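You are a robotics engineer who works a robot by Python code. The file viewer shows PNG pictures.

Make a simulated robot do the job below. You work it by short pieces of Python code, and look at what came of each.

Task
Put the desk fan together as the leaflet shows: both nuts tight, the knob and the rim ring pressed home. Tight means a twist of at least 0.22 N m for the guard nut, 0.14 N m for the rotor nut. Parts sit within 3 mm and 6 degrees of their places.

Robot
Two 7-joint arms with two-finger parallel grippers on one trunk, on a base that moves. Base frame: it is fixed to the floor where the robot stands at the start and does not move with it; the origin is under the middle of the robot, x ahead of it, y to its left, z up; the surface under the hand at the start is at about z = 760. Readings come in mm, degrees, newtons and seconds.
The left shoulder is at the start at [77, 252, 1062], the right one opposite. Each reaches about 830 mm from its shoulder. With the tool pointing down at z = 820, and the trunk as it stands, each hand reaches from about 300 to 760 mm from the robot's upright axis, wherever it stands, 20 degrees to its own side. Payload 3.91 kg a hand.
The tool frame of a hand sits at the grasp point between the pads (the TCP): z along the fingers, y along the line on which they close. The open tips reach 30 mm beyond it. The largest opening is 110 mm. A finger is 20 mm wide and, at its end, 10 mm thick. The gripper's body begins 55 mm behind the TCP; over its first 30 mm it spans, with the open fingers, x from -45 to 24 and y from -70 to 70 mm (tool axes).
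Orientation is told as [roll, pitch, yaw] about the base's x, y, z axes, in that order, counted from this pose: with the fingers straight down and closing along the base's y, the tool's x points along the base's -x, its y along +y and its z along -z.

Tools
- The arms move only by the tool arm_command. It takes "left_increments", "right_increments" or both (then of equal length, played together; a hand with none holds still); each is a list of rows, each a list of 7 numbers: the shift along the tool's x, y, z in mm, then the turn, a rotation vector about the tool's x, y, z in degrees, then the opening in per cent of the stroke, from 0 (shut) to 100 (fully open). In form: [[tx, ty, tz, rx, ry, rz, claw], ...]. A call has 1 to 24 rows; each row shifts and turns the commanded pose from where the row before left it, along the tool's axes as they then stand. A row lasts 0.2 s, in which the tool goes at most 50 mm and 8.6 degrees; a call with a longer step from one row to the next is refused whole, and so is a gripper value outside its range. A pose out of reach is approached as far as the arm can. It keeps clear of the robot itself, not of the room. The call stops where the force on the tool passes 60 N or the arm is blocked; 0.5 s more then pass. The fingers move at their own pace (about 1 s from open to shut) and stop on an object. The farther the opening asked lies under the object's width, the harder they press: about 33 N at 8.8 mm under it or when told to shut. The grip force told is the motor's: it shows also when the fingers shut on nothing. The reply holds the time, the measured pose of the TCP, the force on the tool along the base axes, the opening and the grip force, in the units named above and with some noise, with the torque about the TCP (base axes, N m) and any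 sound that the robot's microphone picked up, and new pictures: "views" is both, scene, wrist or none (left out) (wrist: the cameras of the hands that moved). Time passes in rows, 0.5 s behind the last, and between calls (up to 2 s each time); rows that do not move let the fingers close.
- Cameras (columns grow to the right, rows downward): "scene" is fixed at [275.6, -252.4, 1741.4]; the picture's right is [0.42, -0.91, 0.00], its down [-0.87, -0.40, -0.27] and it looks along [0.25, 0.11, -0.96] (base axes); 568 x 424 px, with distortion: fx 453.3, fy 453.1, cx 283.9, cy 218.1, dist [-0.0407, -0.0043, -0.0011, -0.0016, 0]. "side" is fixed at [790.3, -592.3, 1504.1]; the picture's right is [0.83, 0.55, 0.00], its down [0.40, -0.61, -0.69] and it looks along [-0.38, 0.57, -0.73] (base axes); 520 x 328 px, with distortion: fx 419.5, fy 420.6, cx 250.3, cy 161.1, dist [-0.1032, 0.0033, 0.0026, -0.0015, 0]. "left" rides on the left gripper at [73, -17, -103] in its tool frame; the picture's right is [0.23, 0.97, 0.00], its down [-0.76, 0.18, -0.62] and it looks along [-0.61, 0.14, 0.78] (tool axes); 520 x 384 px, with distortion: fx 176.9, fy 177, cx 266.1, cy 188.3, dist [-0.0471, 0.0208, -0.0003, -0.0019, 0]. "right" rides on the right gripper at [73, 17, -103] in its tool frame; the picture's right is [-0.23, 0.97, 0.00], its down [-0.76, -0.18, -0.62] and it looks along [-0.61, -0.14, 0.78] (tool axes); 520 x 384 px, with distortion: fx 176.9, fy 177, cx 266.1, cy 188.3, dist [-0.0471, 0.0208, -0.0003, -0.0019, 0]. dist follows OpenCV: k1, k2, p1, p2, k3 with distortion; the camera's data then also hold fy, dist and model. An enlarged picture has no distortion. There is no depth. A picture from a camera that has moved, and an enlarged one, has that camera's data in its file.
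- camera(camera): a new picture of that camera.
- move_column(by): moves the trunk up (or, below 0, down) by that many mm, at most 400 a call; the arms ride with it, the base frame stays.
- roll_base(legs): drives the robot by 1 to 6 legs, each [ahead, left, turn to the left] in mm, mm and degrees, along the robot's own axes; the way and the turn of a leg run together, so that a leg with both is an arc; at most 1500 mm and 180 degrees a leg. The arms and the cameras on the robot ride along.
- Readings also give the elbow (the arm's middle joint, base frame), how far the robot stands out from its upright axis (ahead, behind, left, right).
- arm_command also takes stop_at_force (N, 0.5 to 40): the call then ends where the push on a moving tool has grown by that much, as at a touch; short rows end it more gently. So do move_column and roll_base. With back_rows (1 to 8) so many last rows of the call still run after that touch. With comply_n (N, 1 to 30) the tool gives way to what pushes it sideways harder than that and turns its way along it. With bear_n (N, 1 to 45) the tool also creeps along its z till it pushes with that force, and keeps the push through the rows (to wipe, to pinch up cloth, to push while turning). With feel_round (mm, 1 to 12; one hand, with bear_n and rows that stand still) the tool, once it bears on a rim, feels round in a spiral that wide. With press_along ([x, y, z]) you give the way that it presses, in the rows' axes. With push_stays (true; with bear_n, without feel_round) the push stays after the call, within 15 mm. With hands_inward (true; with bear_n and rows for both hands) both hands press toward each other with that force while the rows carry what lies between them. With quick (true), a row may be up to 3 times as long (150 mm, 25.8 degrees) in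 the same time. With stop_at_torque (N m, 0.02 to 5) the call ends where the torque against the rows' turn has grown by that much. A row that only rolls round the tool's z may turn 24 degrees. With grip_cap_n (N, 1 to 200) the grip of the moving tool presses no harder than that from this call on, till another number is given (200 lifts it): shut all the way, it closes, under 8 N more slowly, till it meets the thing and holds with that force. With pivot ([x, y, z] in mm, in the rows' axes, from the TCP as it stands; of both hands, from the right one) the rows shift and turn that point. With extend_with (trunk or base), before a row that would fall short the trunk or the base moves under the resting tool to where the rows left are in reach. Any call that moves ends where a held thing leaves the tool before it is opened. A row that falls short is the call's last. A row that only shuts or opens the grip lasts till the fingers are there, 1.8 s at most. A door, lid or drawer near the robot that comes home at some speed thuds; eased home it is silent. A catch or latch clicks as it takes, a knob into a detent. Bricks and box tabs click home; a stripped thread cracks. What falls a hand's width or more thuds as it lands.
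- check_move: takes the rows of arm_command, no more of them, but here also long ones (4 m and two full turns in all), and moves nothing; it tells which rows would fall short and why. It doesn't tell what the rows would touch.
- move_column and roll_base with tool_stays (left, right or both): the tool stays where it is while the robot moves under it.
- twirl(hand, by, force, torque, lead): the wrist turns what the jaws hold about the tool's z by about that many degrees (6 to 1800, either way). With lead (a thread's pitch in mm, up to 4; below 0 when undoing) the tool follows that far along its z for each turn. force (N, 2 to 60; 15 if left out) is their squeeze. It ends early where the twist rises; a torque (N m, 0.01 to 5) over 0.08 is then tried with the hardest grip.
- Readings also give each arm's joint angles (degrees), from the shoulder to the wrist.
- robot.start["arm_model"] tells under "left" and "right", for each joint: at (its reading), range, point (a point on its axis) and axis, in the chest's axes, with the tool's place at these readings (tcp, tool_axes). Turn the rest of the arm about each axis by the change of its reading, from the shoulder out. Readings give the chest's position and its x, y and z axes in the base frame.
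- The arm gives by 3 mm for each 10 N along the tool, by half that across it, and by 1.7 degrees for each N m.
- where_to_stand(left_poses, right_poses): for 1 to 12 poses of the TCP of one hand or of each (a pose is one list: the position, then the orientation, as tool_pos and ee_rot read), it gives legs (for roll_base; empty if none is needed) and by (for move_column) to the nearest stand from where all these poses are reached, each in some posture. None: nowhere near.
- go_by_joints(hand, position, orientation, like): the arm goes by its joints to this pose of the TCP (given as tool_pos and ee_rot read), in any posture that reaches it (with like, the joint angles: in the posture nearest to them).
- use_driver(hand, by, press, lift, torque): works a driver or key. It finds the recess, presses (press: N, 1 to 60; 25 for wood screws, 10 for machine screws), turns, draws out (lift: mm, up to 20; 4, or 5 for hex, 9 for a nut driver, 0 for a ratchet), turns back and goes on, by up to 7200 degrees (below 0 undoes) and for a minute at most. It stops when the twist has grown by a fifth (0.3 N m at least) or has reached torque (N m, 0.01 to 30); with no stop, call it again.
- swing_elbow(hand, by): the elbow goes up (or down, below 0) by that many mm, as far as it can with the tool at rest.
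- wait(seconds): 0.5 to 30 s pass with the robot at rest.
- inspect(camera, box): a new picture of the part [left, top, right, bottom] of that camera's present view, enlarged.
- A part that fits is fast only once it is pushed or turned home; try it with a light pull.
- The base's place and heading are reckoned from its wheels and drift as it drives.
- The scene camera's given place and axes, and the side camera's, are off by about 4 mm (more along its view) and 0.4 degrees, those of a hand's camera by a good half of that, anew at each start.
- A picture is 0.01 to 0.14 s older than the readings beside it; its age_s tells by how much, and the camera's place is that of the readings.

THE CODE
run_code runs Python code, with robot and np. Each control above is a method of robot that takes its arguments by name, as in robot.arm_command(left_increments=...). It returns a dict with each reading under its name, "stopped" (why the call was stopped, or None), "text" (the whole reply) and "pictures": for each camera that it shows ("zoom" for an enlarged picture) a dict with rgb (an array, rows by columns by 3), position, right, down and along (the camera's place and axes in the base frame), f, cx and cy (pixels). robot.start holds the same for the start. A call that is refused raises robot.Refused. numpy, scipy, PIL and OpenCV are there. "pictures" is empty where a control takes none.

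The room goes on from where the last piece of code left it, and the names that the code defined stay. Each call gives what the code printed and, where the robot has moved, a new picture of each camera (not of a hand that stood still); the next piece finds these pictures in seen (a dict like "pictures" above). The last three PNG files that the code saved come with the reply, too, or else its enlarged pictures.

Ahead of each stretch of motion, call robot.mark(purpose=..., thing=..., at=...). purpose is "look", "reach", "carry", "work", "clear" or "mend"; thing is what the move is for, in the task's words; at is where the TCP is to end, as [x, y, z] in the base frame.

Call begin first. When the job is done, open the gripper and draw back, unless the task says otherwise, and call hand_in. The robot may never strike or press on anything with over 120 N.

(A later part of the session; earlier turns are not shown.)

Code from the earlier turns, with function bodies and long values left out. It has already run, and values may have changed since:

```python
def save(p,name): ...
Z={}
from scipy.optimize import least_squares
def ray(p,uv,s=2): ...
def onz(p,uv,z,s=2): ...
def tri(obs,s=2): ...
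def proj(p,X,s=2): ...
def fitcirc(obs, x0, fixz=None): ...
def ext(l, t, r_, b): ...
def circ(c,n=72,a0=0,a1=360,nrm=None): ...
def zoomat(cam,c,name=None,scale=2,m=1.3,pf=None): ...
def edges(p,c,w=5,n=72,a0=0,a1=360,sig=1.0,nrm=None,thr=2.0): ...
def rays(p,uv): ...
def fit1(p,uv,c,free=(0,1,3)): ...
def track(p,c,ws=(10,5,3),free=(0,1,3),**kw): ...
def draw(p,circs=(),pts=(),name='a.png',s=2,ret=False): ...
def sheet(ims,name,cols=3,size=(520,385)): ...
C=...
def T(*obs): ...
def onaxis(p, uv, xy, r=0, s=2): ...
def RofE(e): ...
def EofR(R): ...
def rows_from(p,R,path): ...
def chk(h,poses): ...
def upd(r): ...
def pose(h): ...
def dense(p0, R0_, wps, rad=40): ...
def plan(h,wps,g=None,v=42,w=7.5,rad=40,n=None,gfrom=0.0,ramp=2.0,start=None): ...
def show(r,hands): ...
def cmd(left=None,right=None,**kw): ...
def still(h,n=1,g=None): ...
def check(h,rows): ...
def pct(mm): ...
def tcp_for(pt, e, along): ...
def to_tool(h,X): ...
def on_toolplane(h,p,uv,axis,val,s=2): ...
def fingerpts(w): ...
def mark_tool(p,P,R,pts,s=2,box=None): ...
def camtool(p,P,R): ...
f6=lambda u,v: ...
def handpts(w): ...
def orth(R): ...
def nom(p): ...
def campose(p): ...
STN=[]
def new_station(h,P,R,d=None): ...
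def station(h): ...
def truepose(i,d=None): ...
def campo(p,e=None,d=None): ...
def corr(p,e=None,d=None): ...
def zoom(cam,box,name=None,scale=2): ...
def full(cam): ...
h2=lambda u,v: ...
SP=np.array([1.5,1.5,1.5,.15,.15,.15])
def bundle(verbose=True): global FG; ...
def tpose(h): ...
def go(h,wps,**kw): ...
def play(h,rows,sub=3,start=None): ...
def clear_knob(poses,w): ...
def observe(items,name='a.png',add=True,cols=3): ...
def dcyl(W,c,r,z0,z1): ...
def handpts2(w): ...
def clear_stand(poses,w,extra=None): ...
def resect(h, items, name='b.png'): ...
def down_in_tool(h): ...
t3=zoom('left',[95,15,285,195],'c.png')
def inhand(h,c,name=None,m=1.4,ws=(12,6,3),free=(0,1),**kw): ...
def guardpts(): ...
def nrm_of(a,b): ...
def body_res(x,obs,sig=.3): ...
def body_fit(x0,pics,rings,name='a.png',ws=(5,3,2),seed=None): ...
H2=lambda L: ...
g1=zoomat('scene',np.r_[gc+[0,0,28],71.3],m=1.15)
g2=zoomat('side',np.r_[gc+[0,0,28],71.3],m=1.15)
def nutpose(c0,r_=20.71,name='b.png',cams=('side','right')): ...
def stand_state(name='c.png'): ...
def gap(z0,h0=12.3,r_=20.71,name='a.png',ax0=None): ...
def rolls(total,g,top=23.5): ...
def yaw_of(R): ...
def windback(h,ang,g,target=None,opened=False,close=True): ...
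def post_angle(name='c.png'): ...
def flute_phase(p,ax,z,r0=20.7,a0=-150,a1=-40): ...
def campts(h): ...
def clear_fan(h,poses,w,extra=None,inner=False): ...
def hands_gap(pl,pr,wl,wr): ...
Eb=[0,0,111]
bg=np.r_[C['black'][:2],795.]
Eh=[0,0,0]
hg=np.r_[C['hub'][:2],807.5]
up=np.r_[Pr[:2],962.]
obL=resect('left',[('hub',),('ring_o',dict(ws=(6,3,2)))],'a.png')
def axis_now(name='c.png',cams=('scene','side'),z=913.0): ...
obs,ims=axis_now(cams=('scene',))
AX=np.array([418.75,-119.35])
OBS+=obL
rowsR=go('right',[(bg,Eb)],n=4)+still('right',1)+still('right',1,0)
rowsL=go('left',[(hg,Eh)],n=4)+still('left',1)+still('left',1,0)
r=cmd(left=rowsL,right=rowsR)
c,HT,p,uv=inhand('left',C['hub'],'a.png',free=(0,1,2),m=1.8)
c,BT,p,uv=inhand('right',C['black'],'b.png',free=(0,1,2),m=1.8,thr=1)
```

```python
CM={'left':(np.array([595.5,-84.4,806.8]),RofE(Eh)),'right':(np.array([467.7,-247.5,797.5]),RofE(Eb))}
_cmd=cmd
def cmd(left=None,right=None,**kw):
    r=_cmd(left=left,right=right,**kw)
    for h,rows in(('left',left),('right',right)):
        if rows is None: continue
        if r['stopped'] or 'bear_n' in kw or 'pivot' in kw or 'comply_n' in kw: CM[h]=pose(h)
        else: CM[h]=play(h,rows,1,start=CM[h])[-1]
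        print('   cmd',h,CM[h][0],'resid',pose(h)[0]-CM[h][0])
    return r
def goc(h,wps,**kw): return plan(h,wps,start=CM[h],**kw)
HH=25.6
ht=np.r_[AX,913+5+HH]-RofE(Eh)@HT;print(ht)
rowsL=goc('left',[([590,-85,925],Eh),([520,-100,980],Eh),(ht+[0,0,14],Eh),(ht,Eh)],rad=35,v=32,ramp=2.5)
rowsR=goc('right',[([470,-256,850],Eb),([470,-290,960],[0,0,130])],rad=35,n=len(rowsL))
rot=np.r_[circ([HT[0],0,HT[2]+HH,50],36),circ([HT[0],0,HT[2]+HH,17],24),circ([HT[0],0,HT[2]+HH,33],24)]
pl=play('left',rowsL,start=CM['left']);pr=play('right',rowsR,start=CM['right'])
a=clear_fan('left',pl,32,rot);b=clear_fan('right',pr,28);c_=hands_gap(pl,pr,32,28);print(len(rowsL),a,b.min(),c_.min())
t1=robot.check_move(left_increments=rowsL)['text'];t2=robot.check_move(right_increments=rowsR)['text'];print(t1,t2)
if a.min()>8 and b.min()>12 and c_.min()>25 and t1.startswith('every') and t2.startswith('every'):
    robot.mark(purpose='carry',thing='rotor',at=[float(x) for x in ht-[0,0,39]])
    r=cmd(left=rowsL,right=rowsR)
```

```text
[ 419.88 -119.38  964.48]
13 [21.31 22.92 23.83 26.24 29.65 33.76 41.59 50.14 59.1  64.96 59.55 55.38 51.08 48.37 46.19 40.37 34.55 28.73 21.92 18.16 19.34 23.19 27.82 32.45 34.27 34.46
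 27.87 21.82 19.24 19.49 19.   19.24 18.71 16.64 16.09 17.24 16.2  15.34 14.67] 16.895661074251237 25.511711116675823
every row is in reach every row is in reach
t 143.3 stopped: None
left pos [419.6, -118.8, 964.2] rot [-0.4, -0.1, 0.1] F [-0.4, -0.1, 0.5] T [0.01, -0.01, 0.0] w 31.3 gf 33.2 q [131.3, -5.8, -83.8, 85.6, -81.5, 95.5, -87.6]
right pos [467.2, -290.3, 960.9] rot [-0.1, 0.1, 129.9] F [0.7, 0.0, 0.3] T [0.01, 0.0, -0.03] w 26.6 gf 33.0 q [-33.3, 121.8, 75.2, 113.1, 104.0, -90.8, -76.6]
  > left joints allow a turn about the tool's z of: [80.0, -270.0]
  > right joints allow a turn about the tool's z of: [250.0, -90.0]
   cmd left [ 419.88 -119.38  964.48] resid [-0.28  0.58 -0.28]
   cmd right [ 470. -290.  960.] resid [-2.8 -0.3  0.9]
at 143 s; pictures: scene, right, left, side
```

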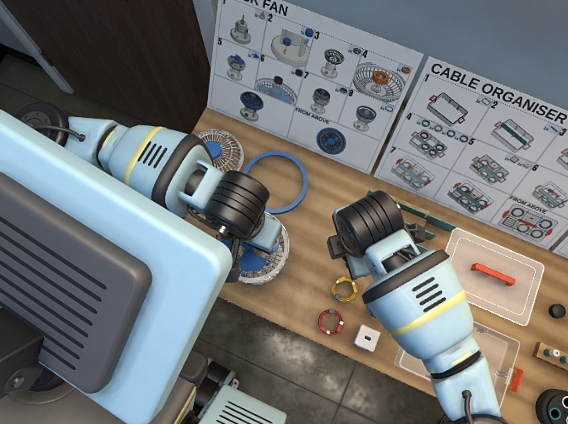

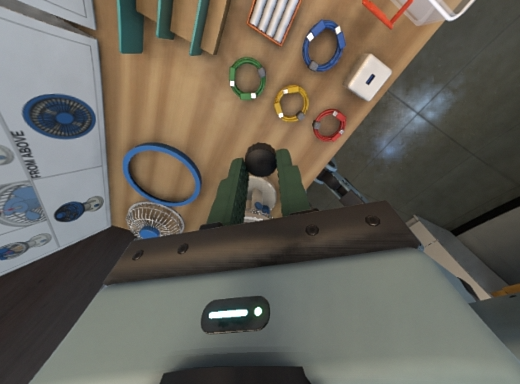

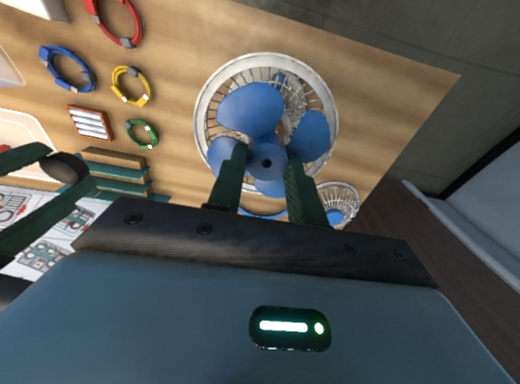

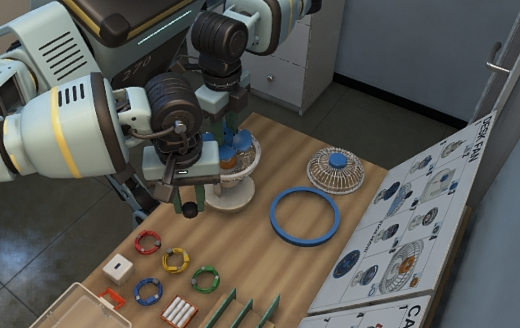

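```python
STN[station('left')]['d']=np.zeros(6)
obL=resect('left',[('g_o',dict(ws=(4,3,2)))],'a.png')
Pl,Rl=tpose('left');c,HT2,p,uv=inhand('left',np.r_[Pl+Rl@HT,16.96],None,free=(0,1,2),m=1.8);print('hub',c,HT2,HT,EofR(Rl))
xh=body_fit(np.r_[c[:3],0,0],[p],[(0,16.96)],name='c.png',ws=(3,2))
print('hub bottom',Pl+Rl@(HT2+[0,0,HH]),AX)
p=zoom('side',[195,115,265,175],'b.png')
```

```text
g_o [0. 0. 0. 0.] 54
station [-1.62  0.78 -0.38  0.09  0.03 -0.  ]
hub [ 416.94 -118.07  942.81   16.96] [ 1.07  0.06 21.01] [ 1.13  0.03 20.88] [-0.31 -0.07  0.1 ]
body [ 417.06 -118.01  942.57   -0.31    0.26] med 0.02961195667212759
hub bottom [ 416.97 -118.21  917.21] [ 418.75 -119.35]
at 143 s; pictures: a.png, c.png, b.png
```

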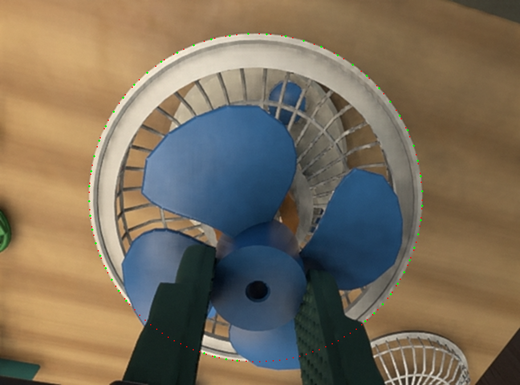

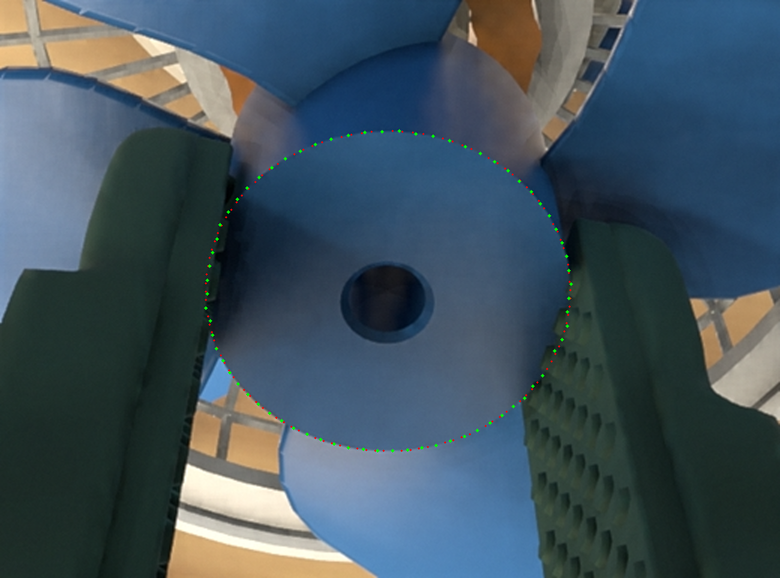

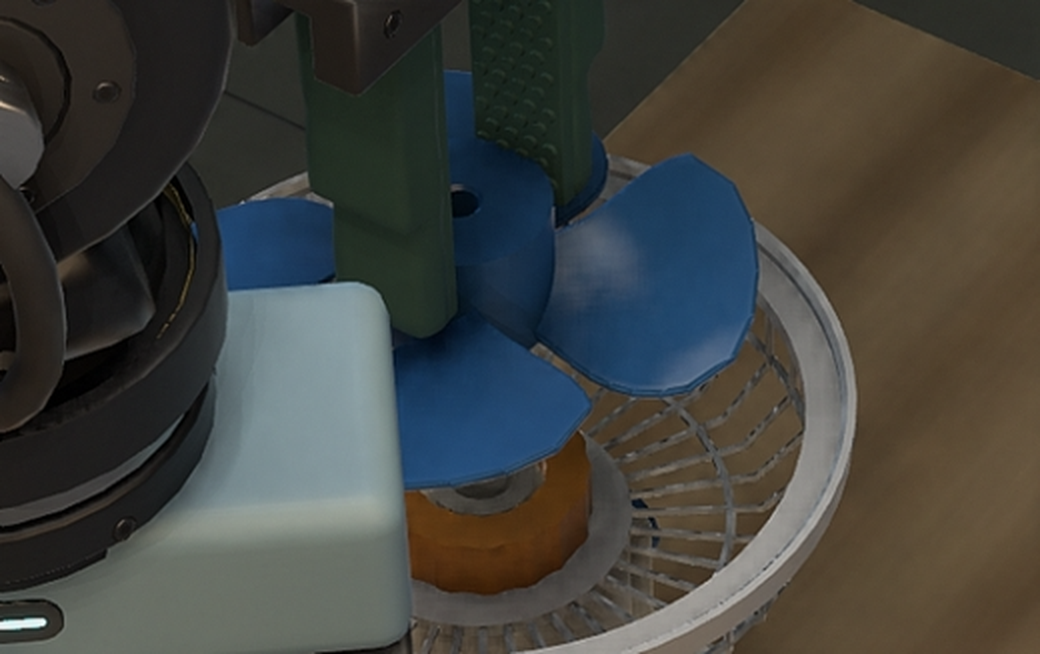

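```python
pp=zoomat('side',np.r_[c[:3],17],m=1.6);c2,uv=track(pp,np.r_[c[:3],16.96],ws=(8,4,3),free=(0,1),a0=-50,a1=90,thr=1);print('side',c2);draw(pp,[c2],[uv],'a.png')
o1,d1=ray(corr(pp),proj(corr(pp),c2[:3])[0]);print(d1)
```

```text
side [ 416.61 -118.36  942.81   16.96]
[-0.45  0.58 -0.68]
at 143 s; pictures: a.png
```

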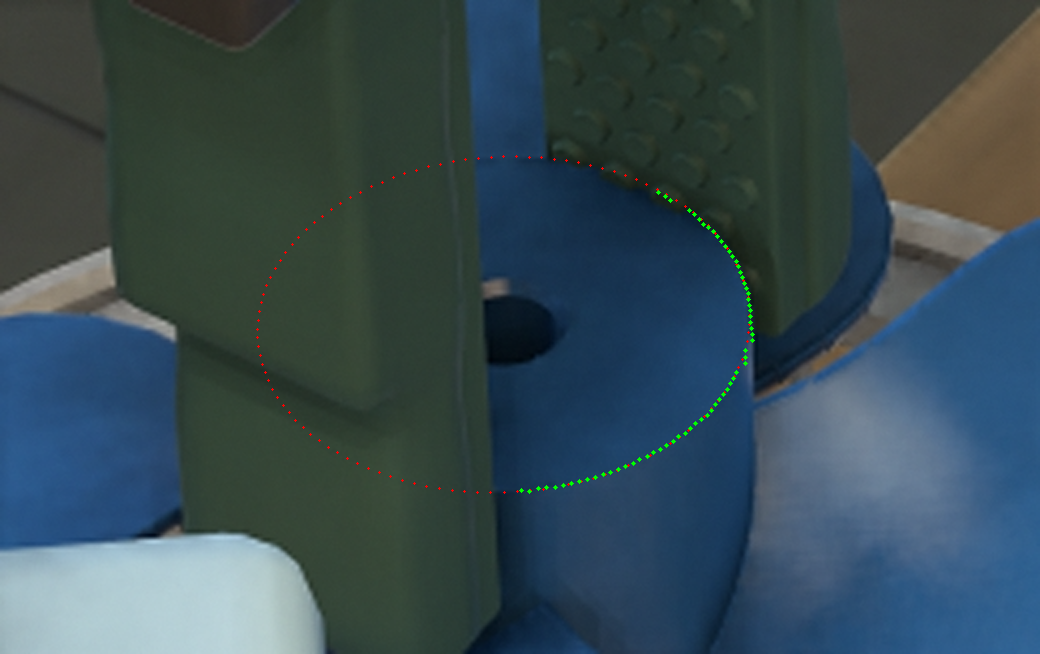

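```python
Pl,Rl=tpose('left');d=np.array([1.95,-1.05,0])
path=[(Pl+d+[0,0,-z],Rl,0) for z in(1,2.5,4.5,7,10,15,20,25,30,34,37,39.5,42)]
robot.mark(purpose='carry',thing='rotor',at=[float(x) for x in Pl+d-[0,0,38.3]])
r=cmd(left=rows_from(Pl,Rl,path),stop_at_force=4)
Pl,Rl=tpose('left');print('hub bottom',Pl+Rl@(HT2+[0,0,HH]))
p=zoom('left',[215,120,315,194],'a.png')
```

```text
t 146.5 stopped: stopped in row 13 (left hand): the force on the tool changed by as much as was asked; the commanded pose now lies on the row's line, as far along as the tool got
left pos [421.1, -120.2, 926.0] rot [-0.2, 0.0, 0.0] F [-2.4, 1.6, 0.9] T [0.04, 0.11, -0.02] w 31.3 gf 33.4 q [127.9, -5.9, -86.8, 86.0, -84.5, 92.8, -87.8]
  > left joints allow a turn about the tool's z of: [80.0, -260.0]
  > stopped in row 13 (left hand): the force on the tool changed by as much as was asked; the commanded pose now lies on the row's line, as far along as the tool got
   cmd left [ 421.1 -120.2  926. ] resid [0. 0. 0.]
hub bottom [ 418.39 -119.45  879.01]
at 147 s; pictures: scene, left, side, a.png
```

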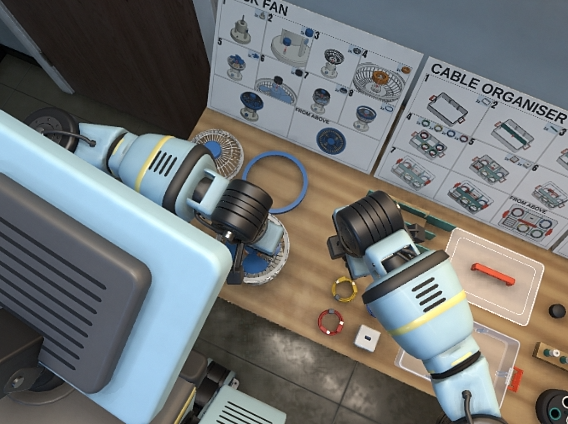

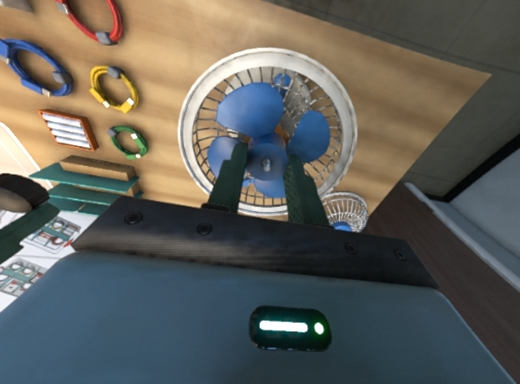

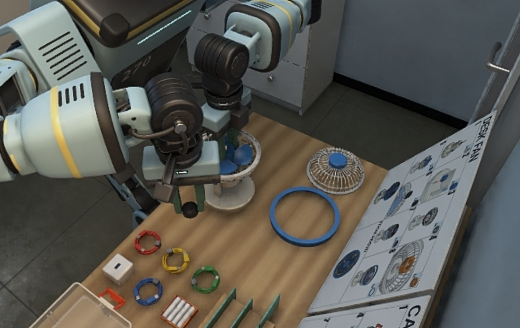

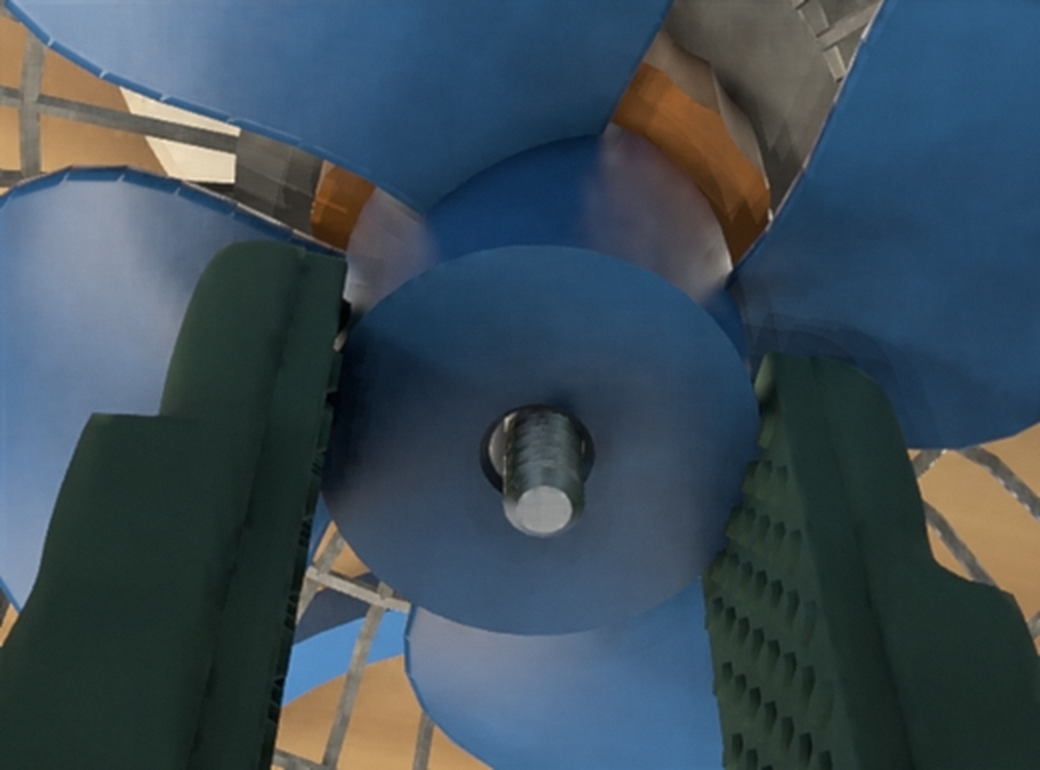

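```python
P,R=CM['left'];wl=P+[25,45,52]
robot.mark(purpose='clear',thing='rotor',at=[float(x) for x in wl])
r=cmd(left=still('left',2,pct(48))+goc('left',[(P+[0,0,36],None),(wl,Eh)],g=pct(48),rad=15,v=30))
obs,ims=axis_now(cams=('scene','side'))
cZ={k:corr(v) for k,v in Z.items()}
cap=fitcirc([(cZ['sc_front'],[(414,330),(522,226),(630,325),(522,428)],2),(cZ['si_front'],[(458,190),(552,130),(647,200),(552,265)],2)],[560,30,800,20])[0]
fl=fitcirc([(cZ['sc_front'],[(178,440),(944,425),(560,793)],2),(cZ['si_front'],[(186,320),(858,385),(570,607)],2)],[560,30,765,70])[0]
w1=fitcirc([(cZ['sc_front'],[(279,365),(535,128),(788,360),(535,597)],2),(cZ['si_front'],[(322,220),(540,87),(766,260),(560,405)],2)],[590,70,795,45])[0]
w2=fitcirc([(cZ['sc_front'],[(189,410),(560,75),(908,400),(545,741)],2),(cZ['si_front'],[(217,275),(846,345),(565,541)],2)],[590,70,775,65])[0]
print(cap,fl,w1,w2,'flange bottom',onaxis(cZ['si_front'],(570,617),fl[:2],68))
p=zoomat('side',fl,m=1.2);ims.append(draw(p,[cap,fl,w1,w2],ret=True))
sheet(ims,'a.png',3)
```

```text
t 148.6 stopped: None
left pos [445.6, -73.5, 977.8] rot [-0.5, 0.0, 0.0] F [-0.6, -0.5, -0.7] T [0.03, 0.0, 0.0] w 47.5 gf 0.0 q [131.5, 1.3, -82.5, 88.1, -80.9, 97.6, -91.9]
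  > left joints allow a turn about the tool's z of: [80.0, -270.0]
   cmd left [446.1 -75.2 978. ] resid [-0.5  1.7 -0.2]
tip scene [ 418.79 -119.4   913.      2.  ] 72
tip side [ 418.83 -119.35  913.      2.  ] 62
[594.39  71.85 808.17  18.56] [594.36  71.82 763.72  67.9 ] [594.25  71.84 795.35  43.8 ] [594.14  71.87 777.65  63.02] flange bottom [632.49  15.52 760.68]
at 149 s; pictures: scene, left, side, a.png
```

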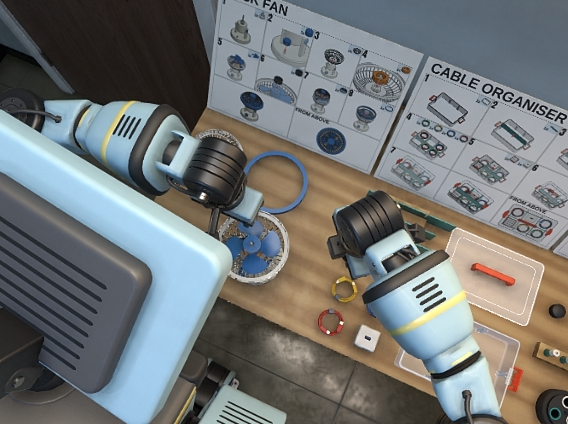

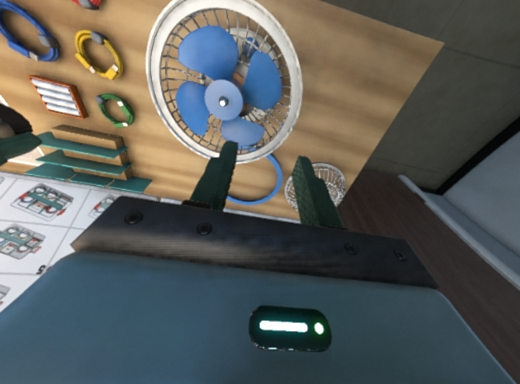

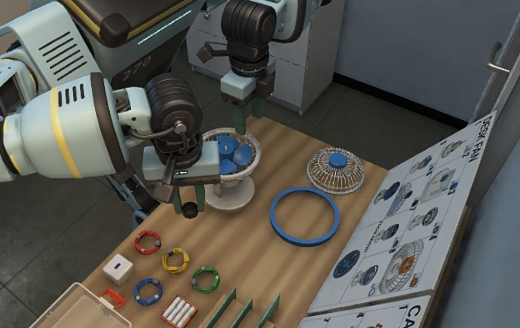

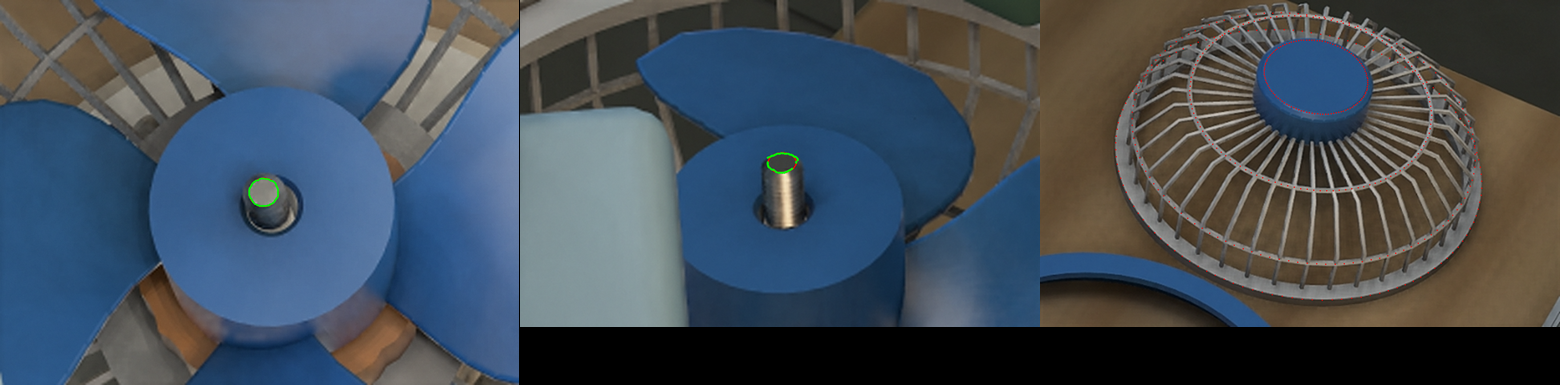

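```python
AX=np.array([418.8,-119.37])
xs=body_fit(np.r_[AX,904.6,0,0],[zoomat(c_,np.r_[AX,904.6,17],m=1.5) for c_ in('scene','side','left')],[(0,16.96)],name=None,ws=(8,4,2))
C['hub_f']=np.r_[xs[:3],16.96];C['cap']=cap;C['front_f']=fl
Pr,Rr=tpose('right');c,BT2,p,uv=inhand('right',np.r_[Pr+Rr@BT,13.64],None,free=(0,1,2),m=1.8,thr=1);print(BT,BT2)
BH=12.9;E2=[0,0,228]
bt=np.r_[AX,913+4.5+BH]-RofE(E2)@BT2;print(bt)
fg=np.r_[cap[:2],829.5];Ef=[0,0,0]
rowsR=goc('right',[([440,-190,966],[0,0,185]),(bt+[0,-6,9],[0,0,224]),(bt,E2)],rad=25,v=25,w=8,ramp=2.5)
rowsL=goc('left',[([560,50,950],Ef),(fg+[0,0,70],Ef),(fg+[0,0,30],Ef)],g=pct(56),rad=40,v=26)
nL=len(rowsL);rowsL+=still('left',max(0,len(rowsR)-nL),pct(56))
pl=play('left',rowsL,start=CM['left']);pr=play('right',rowsR,start=CM['right'])
c_=hands_gap(pl,pr,56,28);print(len(rowsR),nL,c_.min())
t1=robot.check_move(left_increments=rowsL)['text'];t2=robot.check_move(right_increments=rowsR)['text'];print(t1,t2)
if c_.min()>25 and t1.startswith('every') and t2.startswith('every'):
    robot.mark(purpose='carry',thing='rotor nut',at=[float(x) for x in bt-[0,0,6]])
    r=cmd(left=rowsL,right=rowsR)
```

```text
body [ 418.65 -119.06  903.64   -0.2     0.  ] med 0.10088602191975325
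[ 2.22 -0.16 25.17] [ 2.34 -0.1  24.98]
[ 417.31 -121.17  955.38]
15 13 65.72547138279342
every row is in reach right hand would fall short: row 12, 13, 14, 15 (row 12: the arm would meet the other arm; short by 5.0 mm and 3.0 degrees; the last pose is in reach with the trunk moved by 150.0 mm; with extend_with the robot looks for a place from which the rows are in reach)
at 149 s; pictures: scene, side, 363_zoom.png, 365_zoom.png, 367_zoom.png
```

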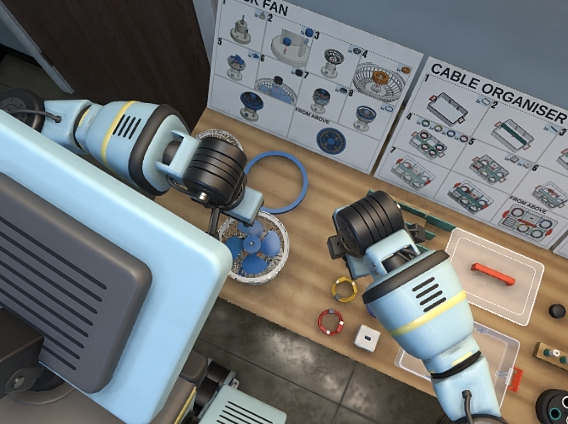

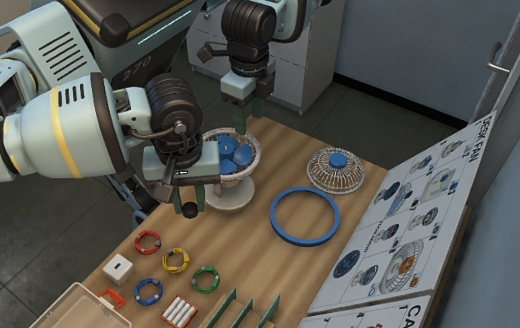

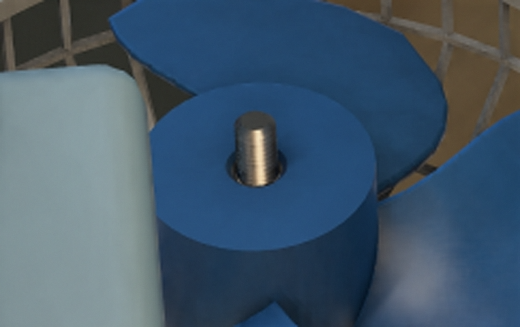

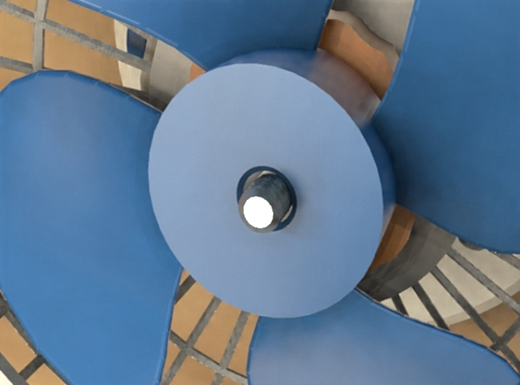

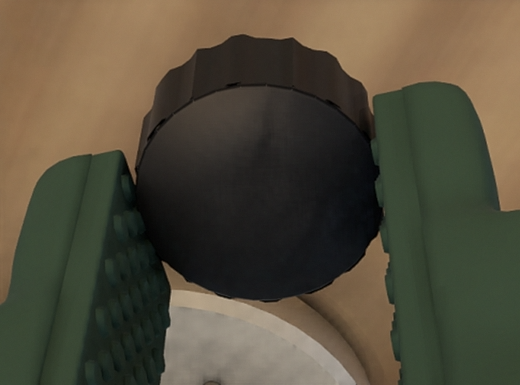

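```python
t=robot.check_move(left_increments=rowsL,right_increments=rowsR)['text'];print(t)
if t.startswith('every'):
    robot.mark(purpose='carry',thing='rotor nut',at=[float(x) for x in bt-[0,0,6]])
    r=cmd(left=rowsL,right=rowsR)
```

```text
every row is in reach
t 152.0 stopped: None
left pos [594.6, 72.8, 858.5] rot [-0.2, -0.3, 0.1] F [-1.3, 0.2, 0.6] T [0.03, 0.01, 0.02] w 55.7 gf 0.1 q [120.1, 16.2, -90.1, 73.7, -91.7, 88.5, -122.5]
right pos [418.7, -122.5, 957.2] rot [-0.1, 0.0, -132.2] F [-0.1, 0.0, 0.0] T [-0.02, 0.01, 0.0] w 26.6 gf 33.3 q [-40.5, 143.9, 85.1, 119.6, 105.1, -87.8, -145.2]
  > left joints allow a turn about the tool's z of: [50.0, -290.0]
  > right joints allow a turn about the tool's z of: [320.0, -30.0]
   cmd left [594.39  71.85 859.5 ] resid [ 0.21  0.95 -1.  ]
   cmd right [ 417.31 -121.17  955.38] resid [ 1.39 -1.33  1.82]
at 152 s; pictures: scene, right, left, side
```

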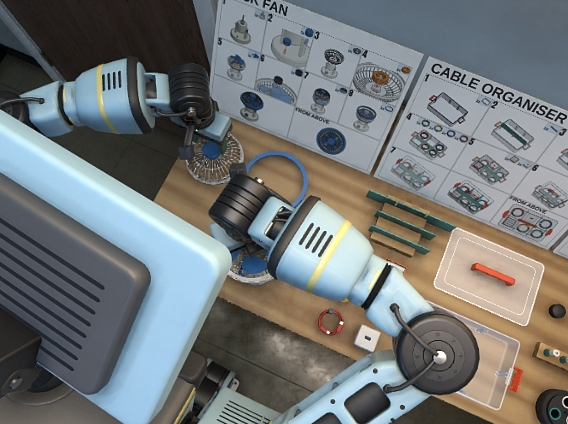

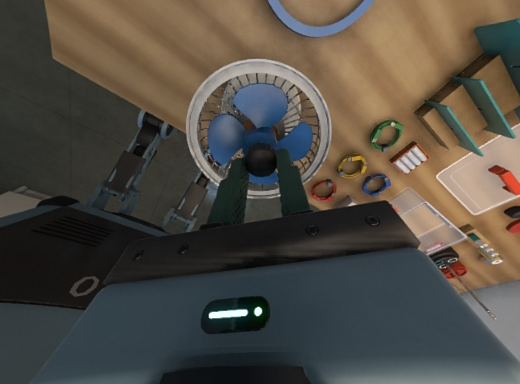

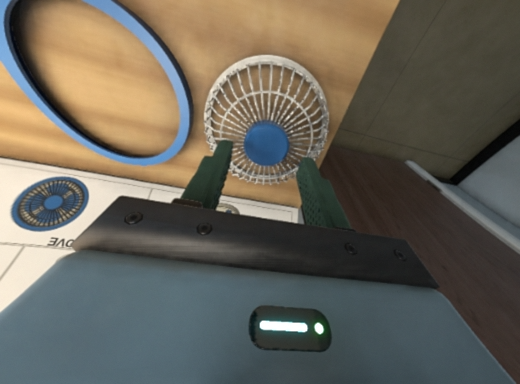

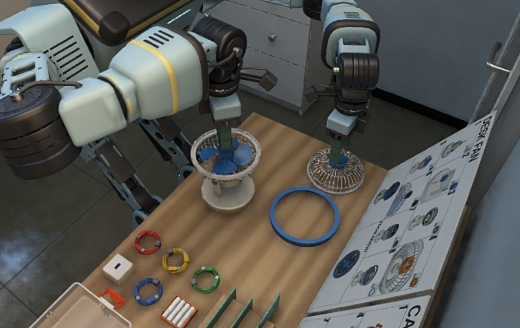

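```python
STN[station('right')]['d']=np.zeros(6)
obR=resect('right',[('g_o',dict(ws=(5,3,2))),('hub_f',dict(ws=(10,5,3),a0=-20,a1=115,thr=1))],'a.png')
Pr,Rr=tpose('right');c,BT2,p,uv=inhand('right',np.r_[Pr+Rr@BT2,13.64],None,free=(0,1,2),m=1.8,thr=1);print(c,BT2,EofR(Rr))
xh=body_fit(np.r_[c[:3],0,0],[p],[(0,13.64)],name='c.png',ws=(3,2))
print('nut bottom',Pr+Rr@(BT2+[0,0,BH]),AX)
p=zoomat('side',np.r_[AX,915,20],m=1.7);draw(p,[c,np.r_[c[:2],c[2]-BH,14],C['tip'],C['hub_f']],[],'b.png')
```

```text
g_o [ 0.22  0.55  0.   -0.28] 47
hub_f [-0.06 -0.27  0.    0.1 ] 69
station [-0.23  1.08 -0.94 -1.06  0.08  0.01]
[ 419.91 -119.94  931.36   13.64] [ 2.43 -0.16 24.87] [   0.55   -0.84 -132.2 ]
body [ 419.97 -119.89  931.49   -0.9     1.52] med 0.08748742923596055
nut bottom [ 419.88 -120.16  918.46] [ 418.8  -119.37]
at 152 s; pictures: a.png, c.png, b.png
```

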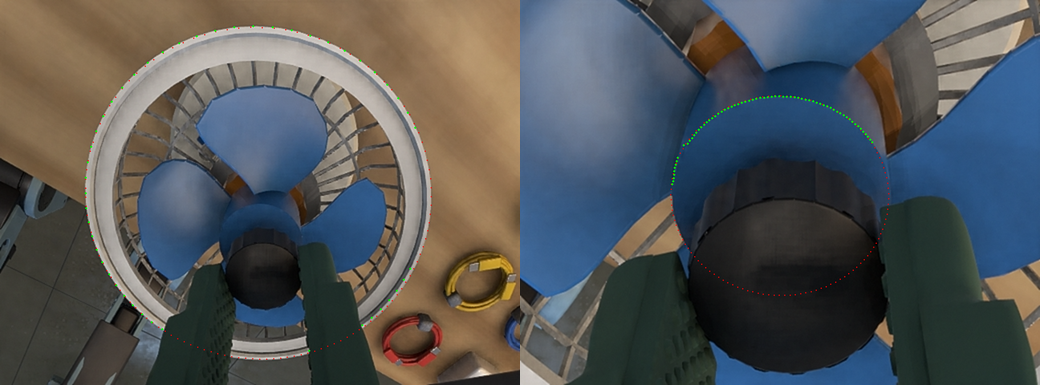

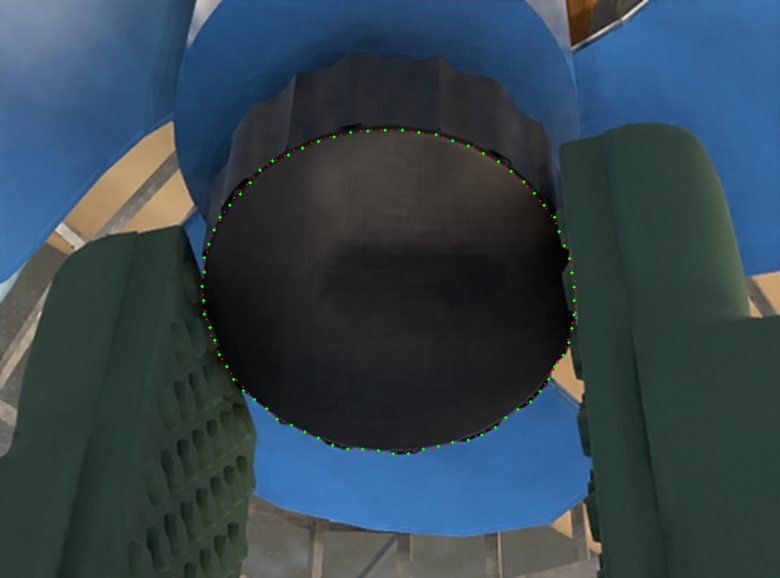

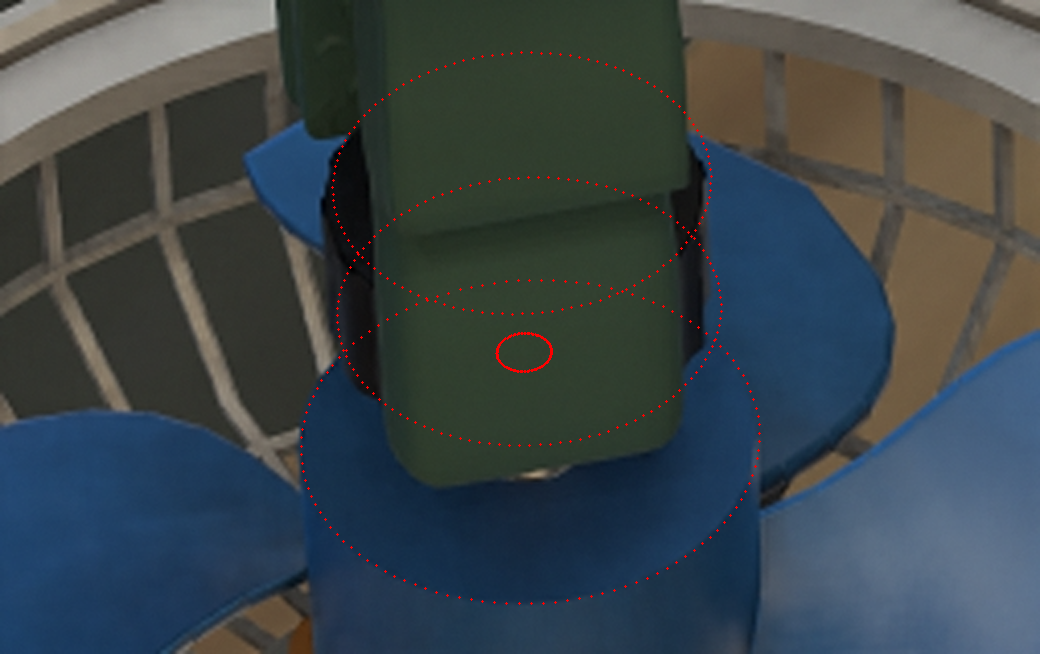

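```python
def multi_circle(pics,c0,ws=(4,3,2),**kw):
    c=np.array(c0,float)
    for w in ws:
        ob=[(p,edges(p,c,w,**kw)) for p in pics]
        def res(x):
            out=[]
            for p,uv in ob:
                o,d=rays(p,uv);X=o+d*((x[2]-o[2])/d[:,2])[:,None];out.append(np.hypot(X[:,0]-x[0],X[:,1]-x[1])-x[3])
            return np.concatenate(out)
        c=least_squares(res,c,loss='cauchy',f_scale=.15).x
    return c
print(multi_circle([g1,g2],[414.81,-117.2,891.9,61.6],ws=(3,2,2)))
print(fitcirc([(corr(t3),[(210,335),(420,116),(829,480),(640,726)],2),(cZ['si_rear'],[(208,305),(505,104),(817,315),(520,521)],2),(cZ['l_rear'],[(229,410),(490,117),(732,395),(478,685)],2)],[400,50,800,70]),C['rear_o'])
pR=zoomat('right',C['g_o'],'a.png',m=1.1)
```

```text
[ 414.79 -117.21  891.73   61.8 ]
(array([422.1 ,  64.61, 791.85,  61.68]), np.float64(0.5503617273701309)) [422.15  64.48 794.81  71.28]
at 152 s; pictures: a.png
```

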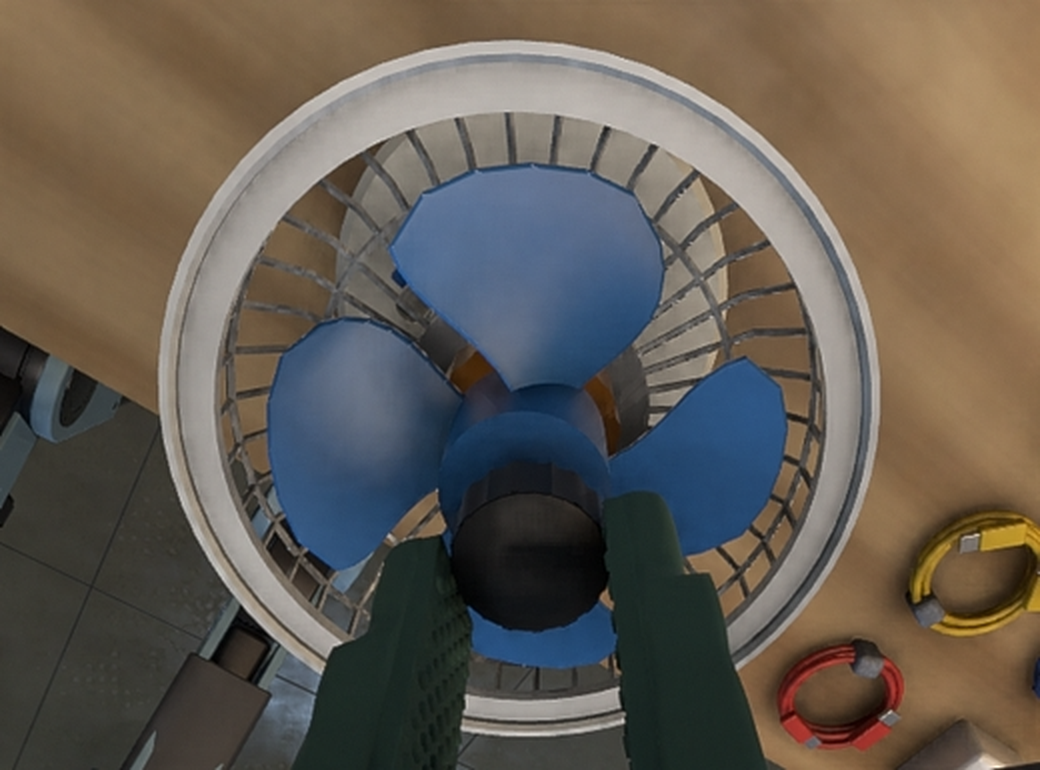

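```python
def seed_station(h,obs):
    s=station(h)
    def res(d):
        out=[d/SP*.3]
        for c,p,uv in obs:
            o,R=campo(p,None,d);xy=np.c_[(uv[:,0]-p['cx'])/p['f'],(uv[:,1]-p['cy'])/p['f'],np.ones(len(uv))]@R.T
            X=o+xy*((c[2]-o[2])/xy[:,2])[:,None];out.append((np.hypot(X[:,0]-c[0],X[:,1]-c[1])-c[3])/.3)
        return np.concatenate(out)
    STN[s]['d']=least_squares(res,np.zeros(6)).x;print('seed',STN[s]['d'])
seed_station('right',[(C['g_o'],pR,H2([(159,390),(515,40),(880,400),(545,737)]))])
obR=resect('right',[('g_o',dict(ws=(2,1.5))),('hub_f',dict(ws=(8,5,3),a0=-20,a1=115,thr=1)),('ring_o',dict(ws=(5,3,2),a0=130,a1=250,m=1.0))],'a.png')
Pr,Rr=tpose('right');print(EofR(Rr),'nut top',Pr+Rr@BT2,'nut bottom',Pr+Rr@(BT2+[0,0,BH]),AX)
c=np.r_[Pr+Rr@BT2,13.64];draw(p,[c,np.r_[c[:2],c[2]-BH,14],C['tip'],C['hub_f']],[],'b.png')
```

```text
seed [-0.41 -0.53 -1.06  0.11 -0.14  0.  ]
g_o [0.11 0.27 0.   0.  ] 63
hub_f [-0.03 -0.27  0.    0.07] 70
ring_o [0.58 0.24 0.   0.58] 56
station [-0.37  0.77 -1.03 -0.74 -0.11  0.24]
[   0.48   -0.47 -131.96] nut top [ 419.85 -120.1   931.28] nut bottom [ 419.86 -120.25  918.38] [ 418.8  -119.37]
at 152 s; pictures: a.png, b.png
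```

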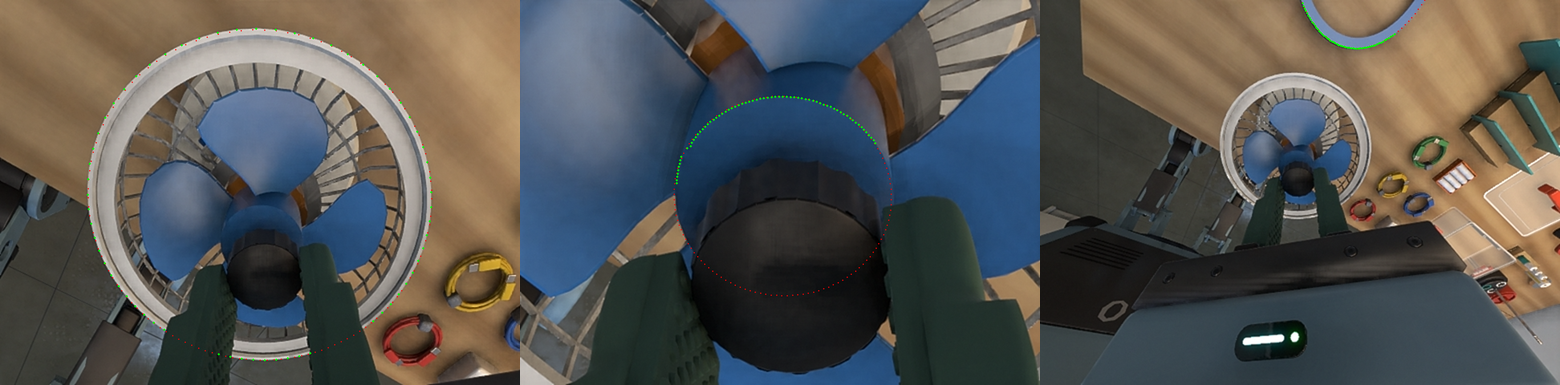

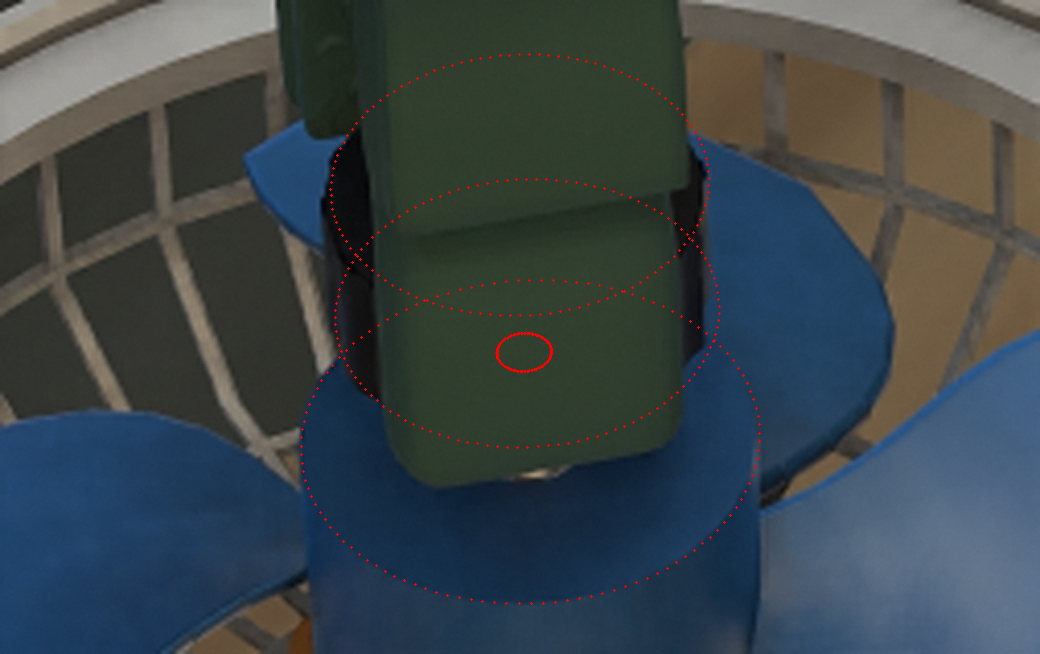

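```python
C['g_i']=np.r_[C['g_o'][:2],891.75,61.75]
seed_station('right',[(C['g_o'],pR,H2([(159,390),(515,40),(880,400),(545,737)]))])
pr_=zoom('right',[262,0,375,45])
cr,uvr=track(pr_,C['ring_o'],ws=(8,4,3),a0=140,a1=240,free=(0,1));print('ring',cr,C['ring_o']);draw(pr_,[C['ring_o']],[uvr],'c.png')
cg,uvg=track(pR,C['g_o'],ws=(2,1.5),free=(0,1));ci,uvi=track(pR,C['g_i'],ws=(3,2),free=(0,1));print(cg,ci)
seed_station('right',[(C['g_o'],pR,uvg[::2]),(C['g_i'],pR,uvi[::3]),(C['ring_o'],pr_,uvr[::3])])
ph=zoomat('right',C['hub_f'],m=1.6)
for z in(903.6,904.0,904.6,905.0):
    print(z,track(ph,np.r_[AX,z,16.96],ws=(8,5,3),a0=-20,a1=115,thr=1,free=(0,1))[0],track(p,np.r_[AX,z,16.96],ws=(8,5,3),a0=-140,a1=30,thr=1,free=(0,1))[0])
Pr,Rr=tpose('right');print(EofR(Rr),'nut top',Pr+Rr@BT2,'nut bottom',Pr+Rr@(BT2+[0,0,BH]),AX)
c=np.r_[Pr+Rr@BT2,13.64];draw(p,[c,np.r_[c[:2],c[2]-BH,14],C['tip']],[],'b.png')
pn=zoomat('right',c,m=1.6);cb_,uv=track(pn,np.r_[c[:2],c[2]-BH,13.7],ws=(8,5,4),a0=-10,a1=105,thr=1,free=(0,1));print('bottom by right cam',cb_);draw(pn,[c,cb_],[uv],'a.png')
```

```text
seed [-0.41 -0.53 -1.06  0.11 -0.14  0.  ]
ring [594.58 -82.88 773.63  74.77] [594.39 -83.06 773.63  74.77]
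[ 418.39 -119.    894.8    71.28] [ 418.46 -118.97  891.75   61.75]
seed [-0.45 -0.41 -0.98 -0.1  -0.12  0.11]
903.6 [ 418.57 -119.96  903.6    16.96] [ 418.38 -119.15  903.6    16.96]
904.0 [ 418.7  -119.89  904.     16.96] [ 418.62 -119.45  904.     16.96]
904.6 [ 418.9  -119.78  904.6    16.96] [ 418.98 -119.91  904.6    16.96]
905.0 [ 419.03 -119.72  905.     16.96] [ 419.22 -120.21  905.     16.96]
[   0.05    0.01 -132.09] nut top [ 419.78 -121.01  931.35] nut bottom [ 419.79 -121.02  918.45] [ 418.8  -119.37]
bottom by right cam [ 419.42 -121.19  918.45   13.7 ]
at 152 s; pictures: c.png, b.png, a.png
```

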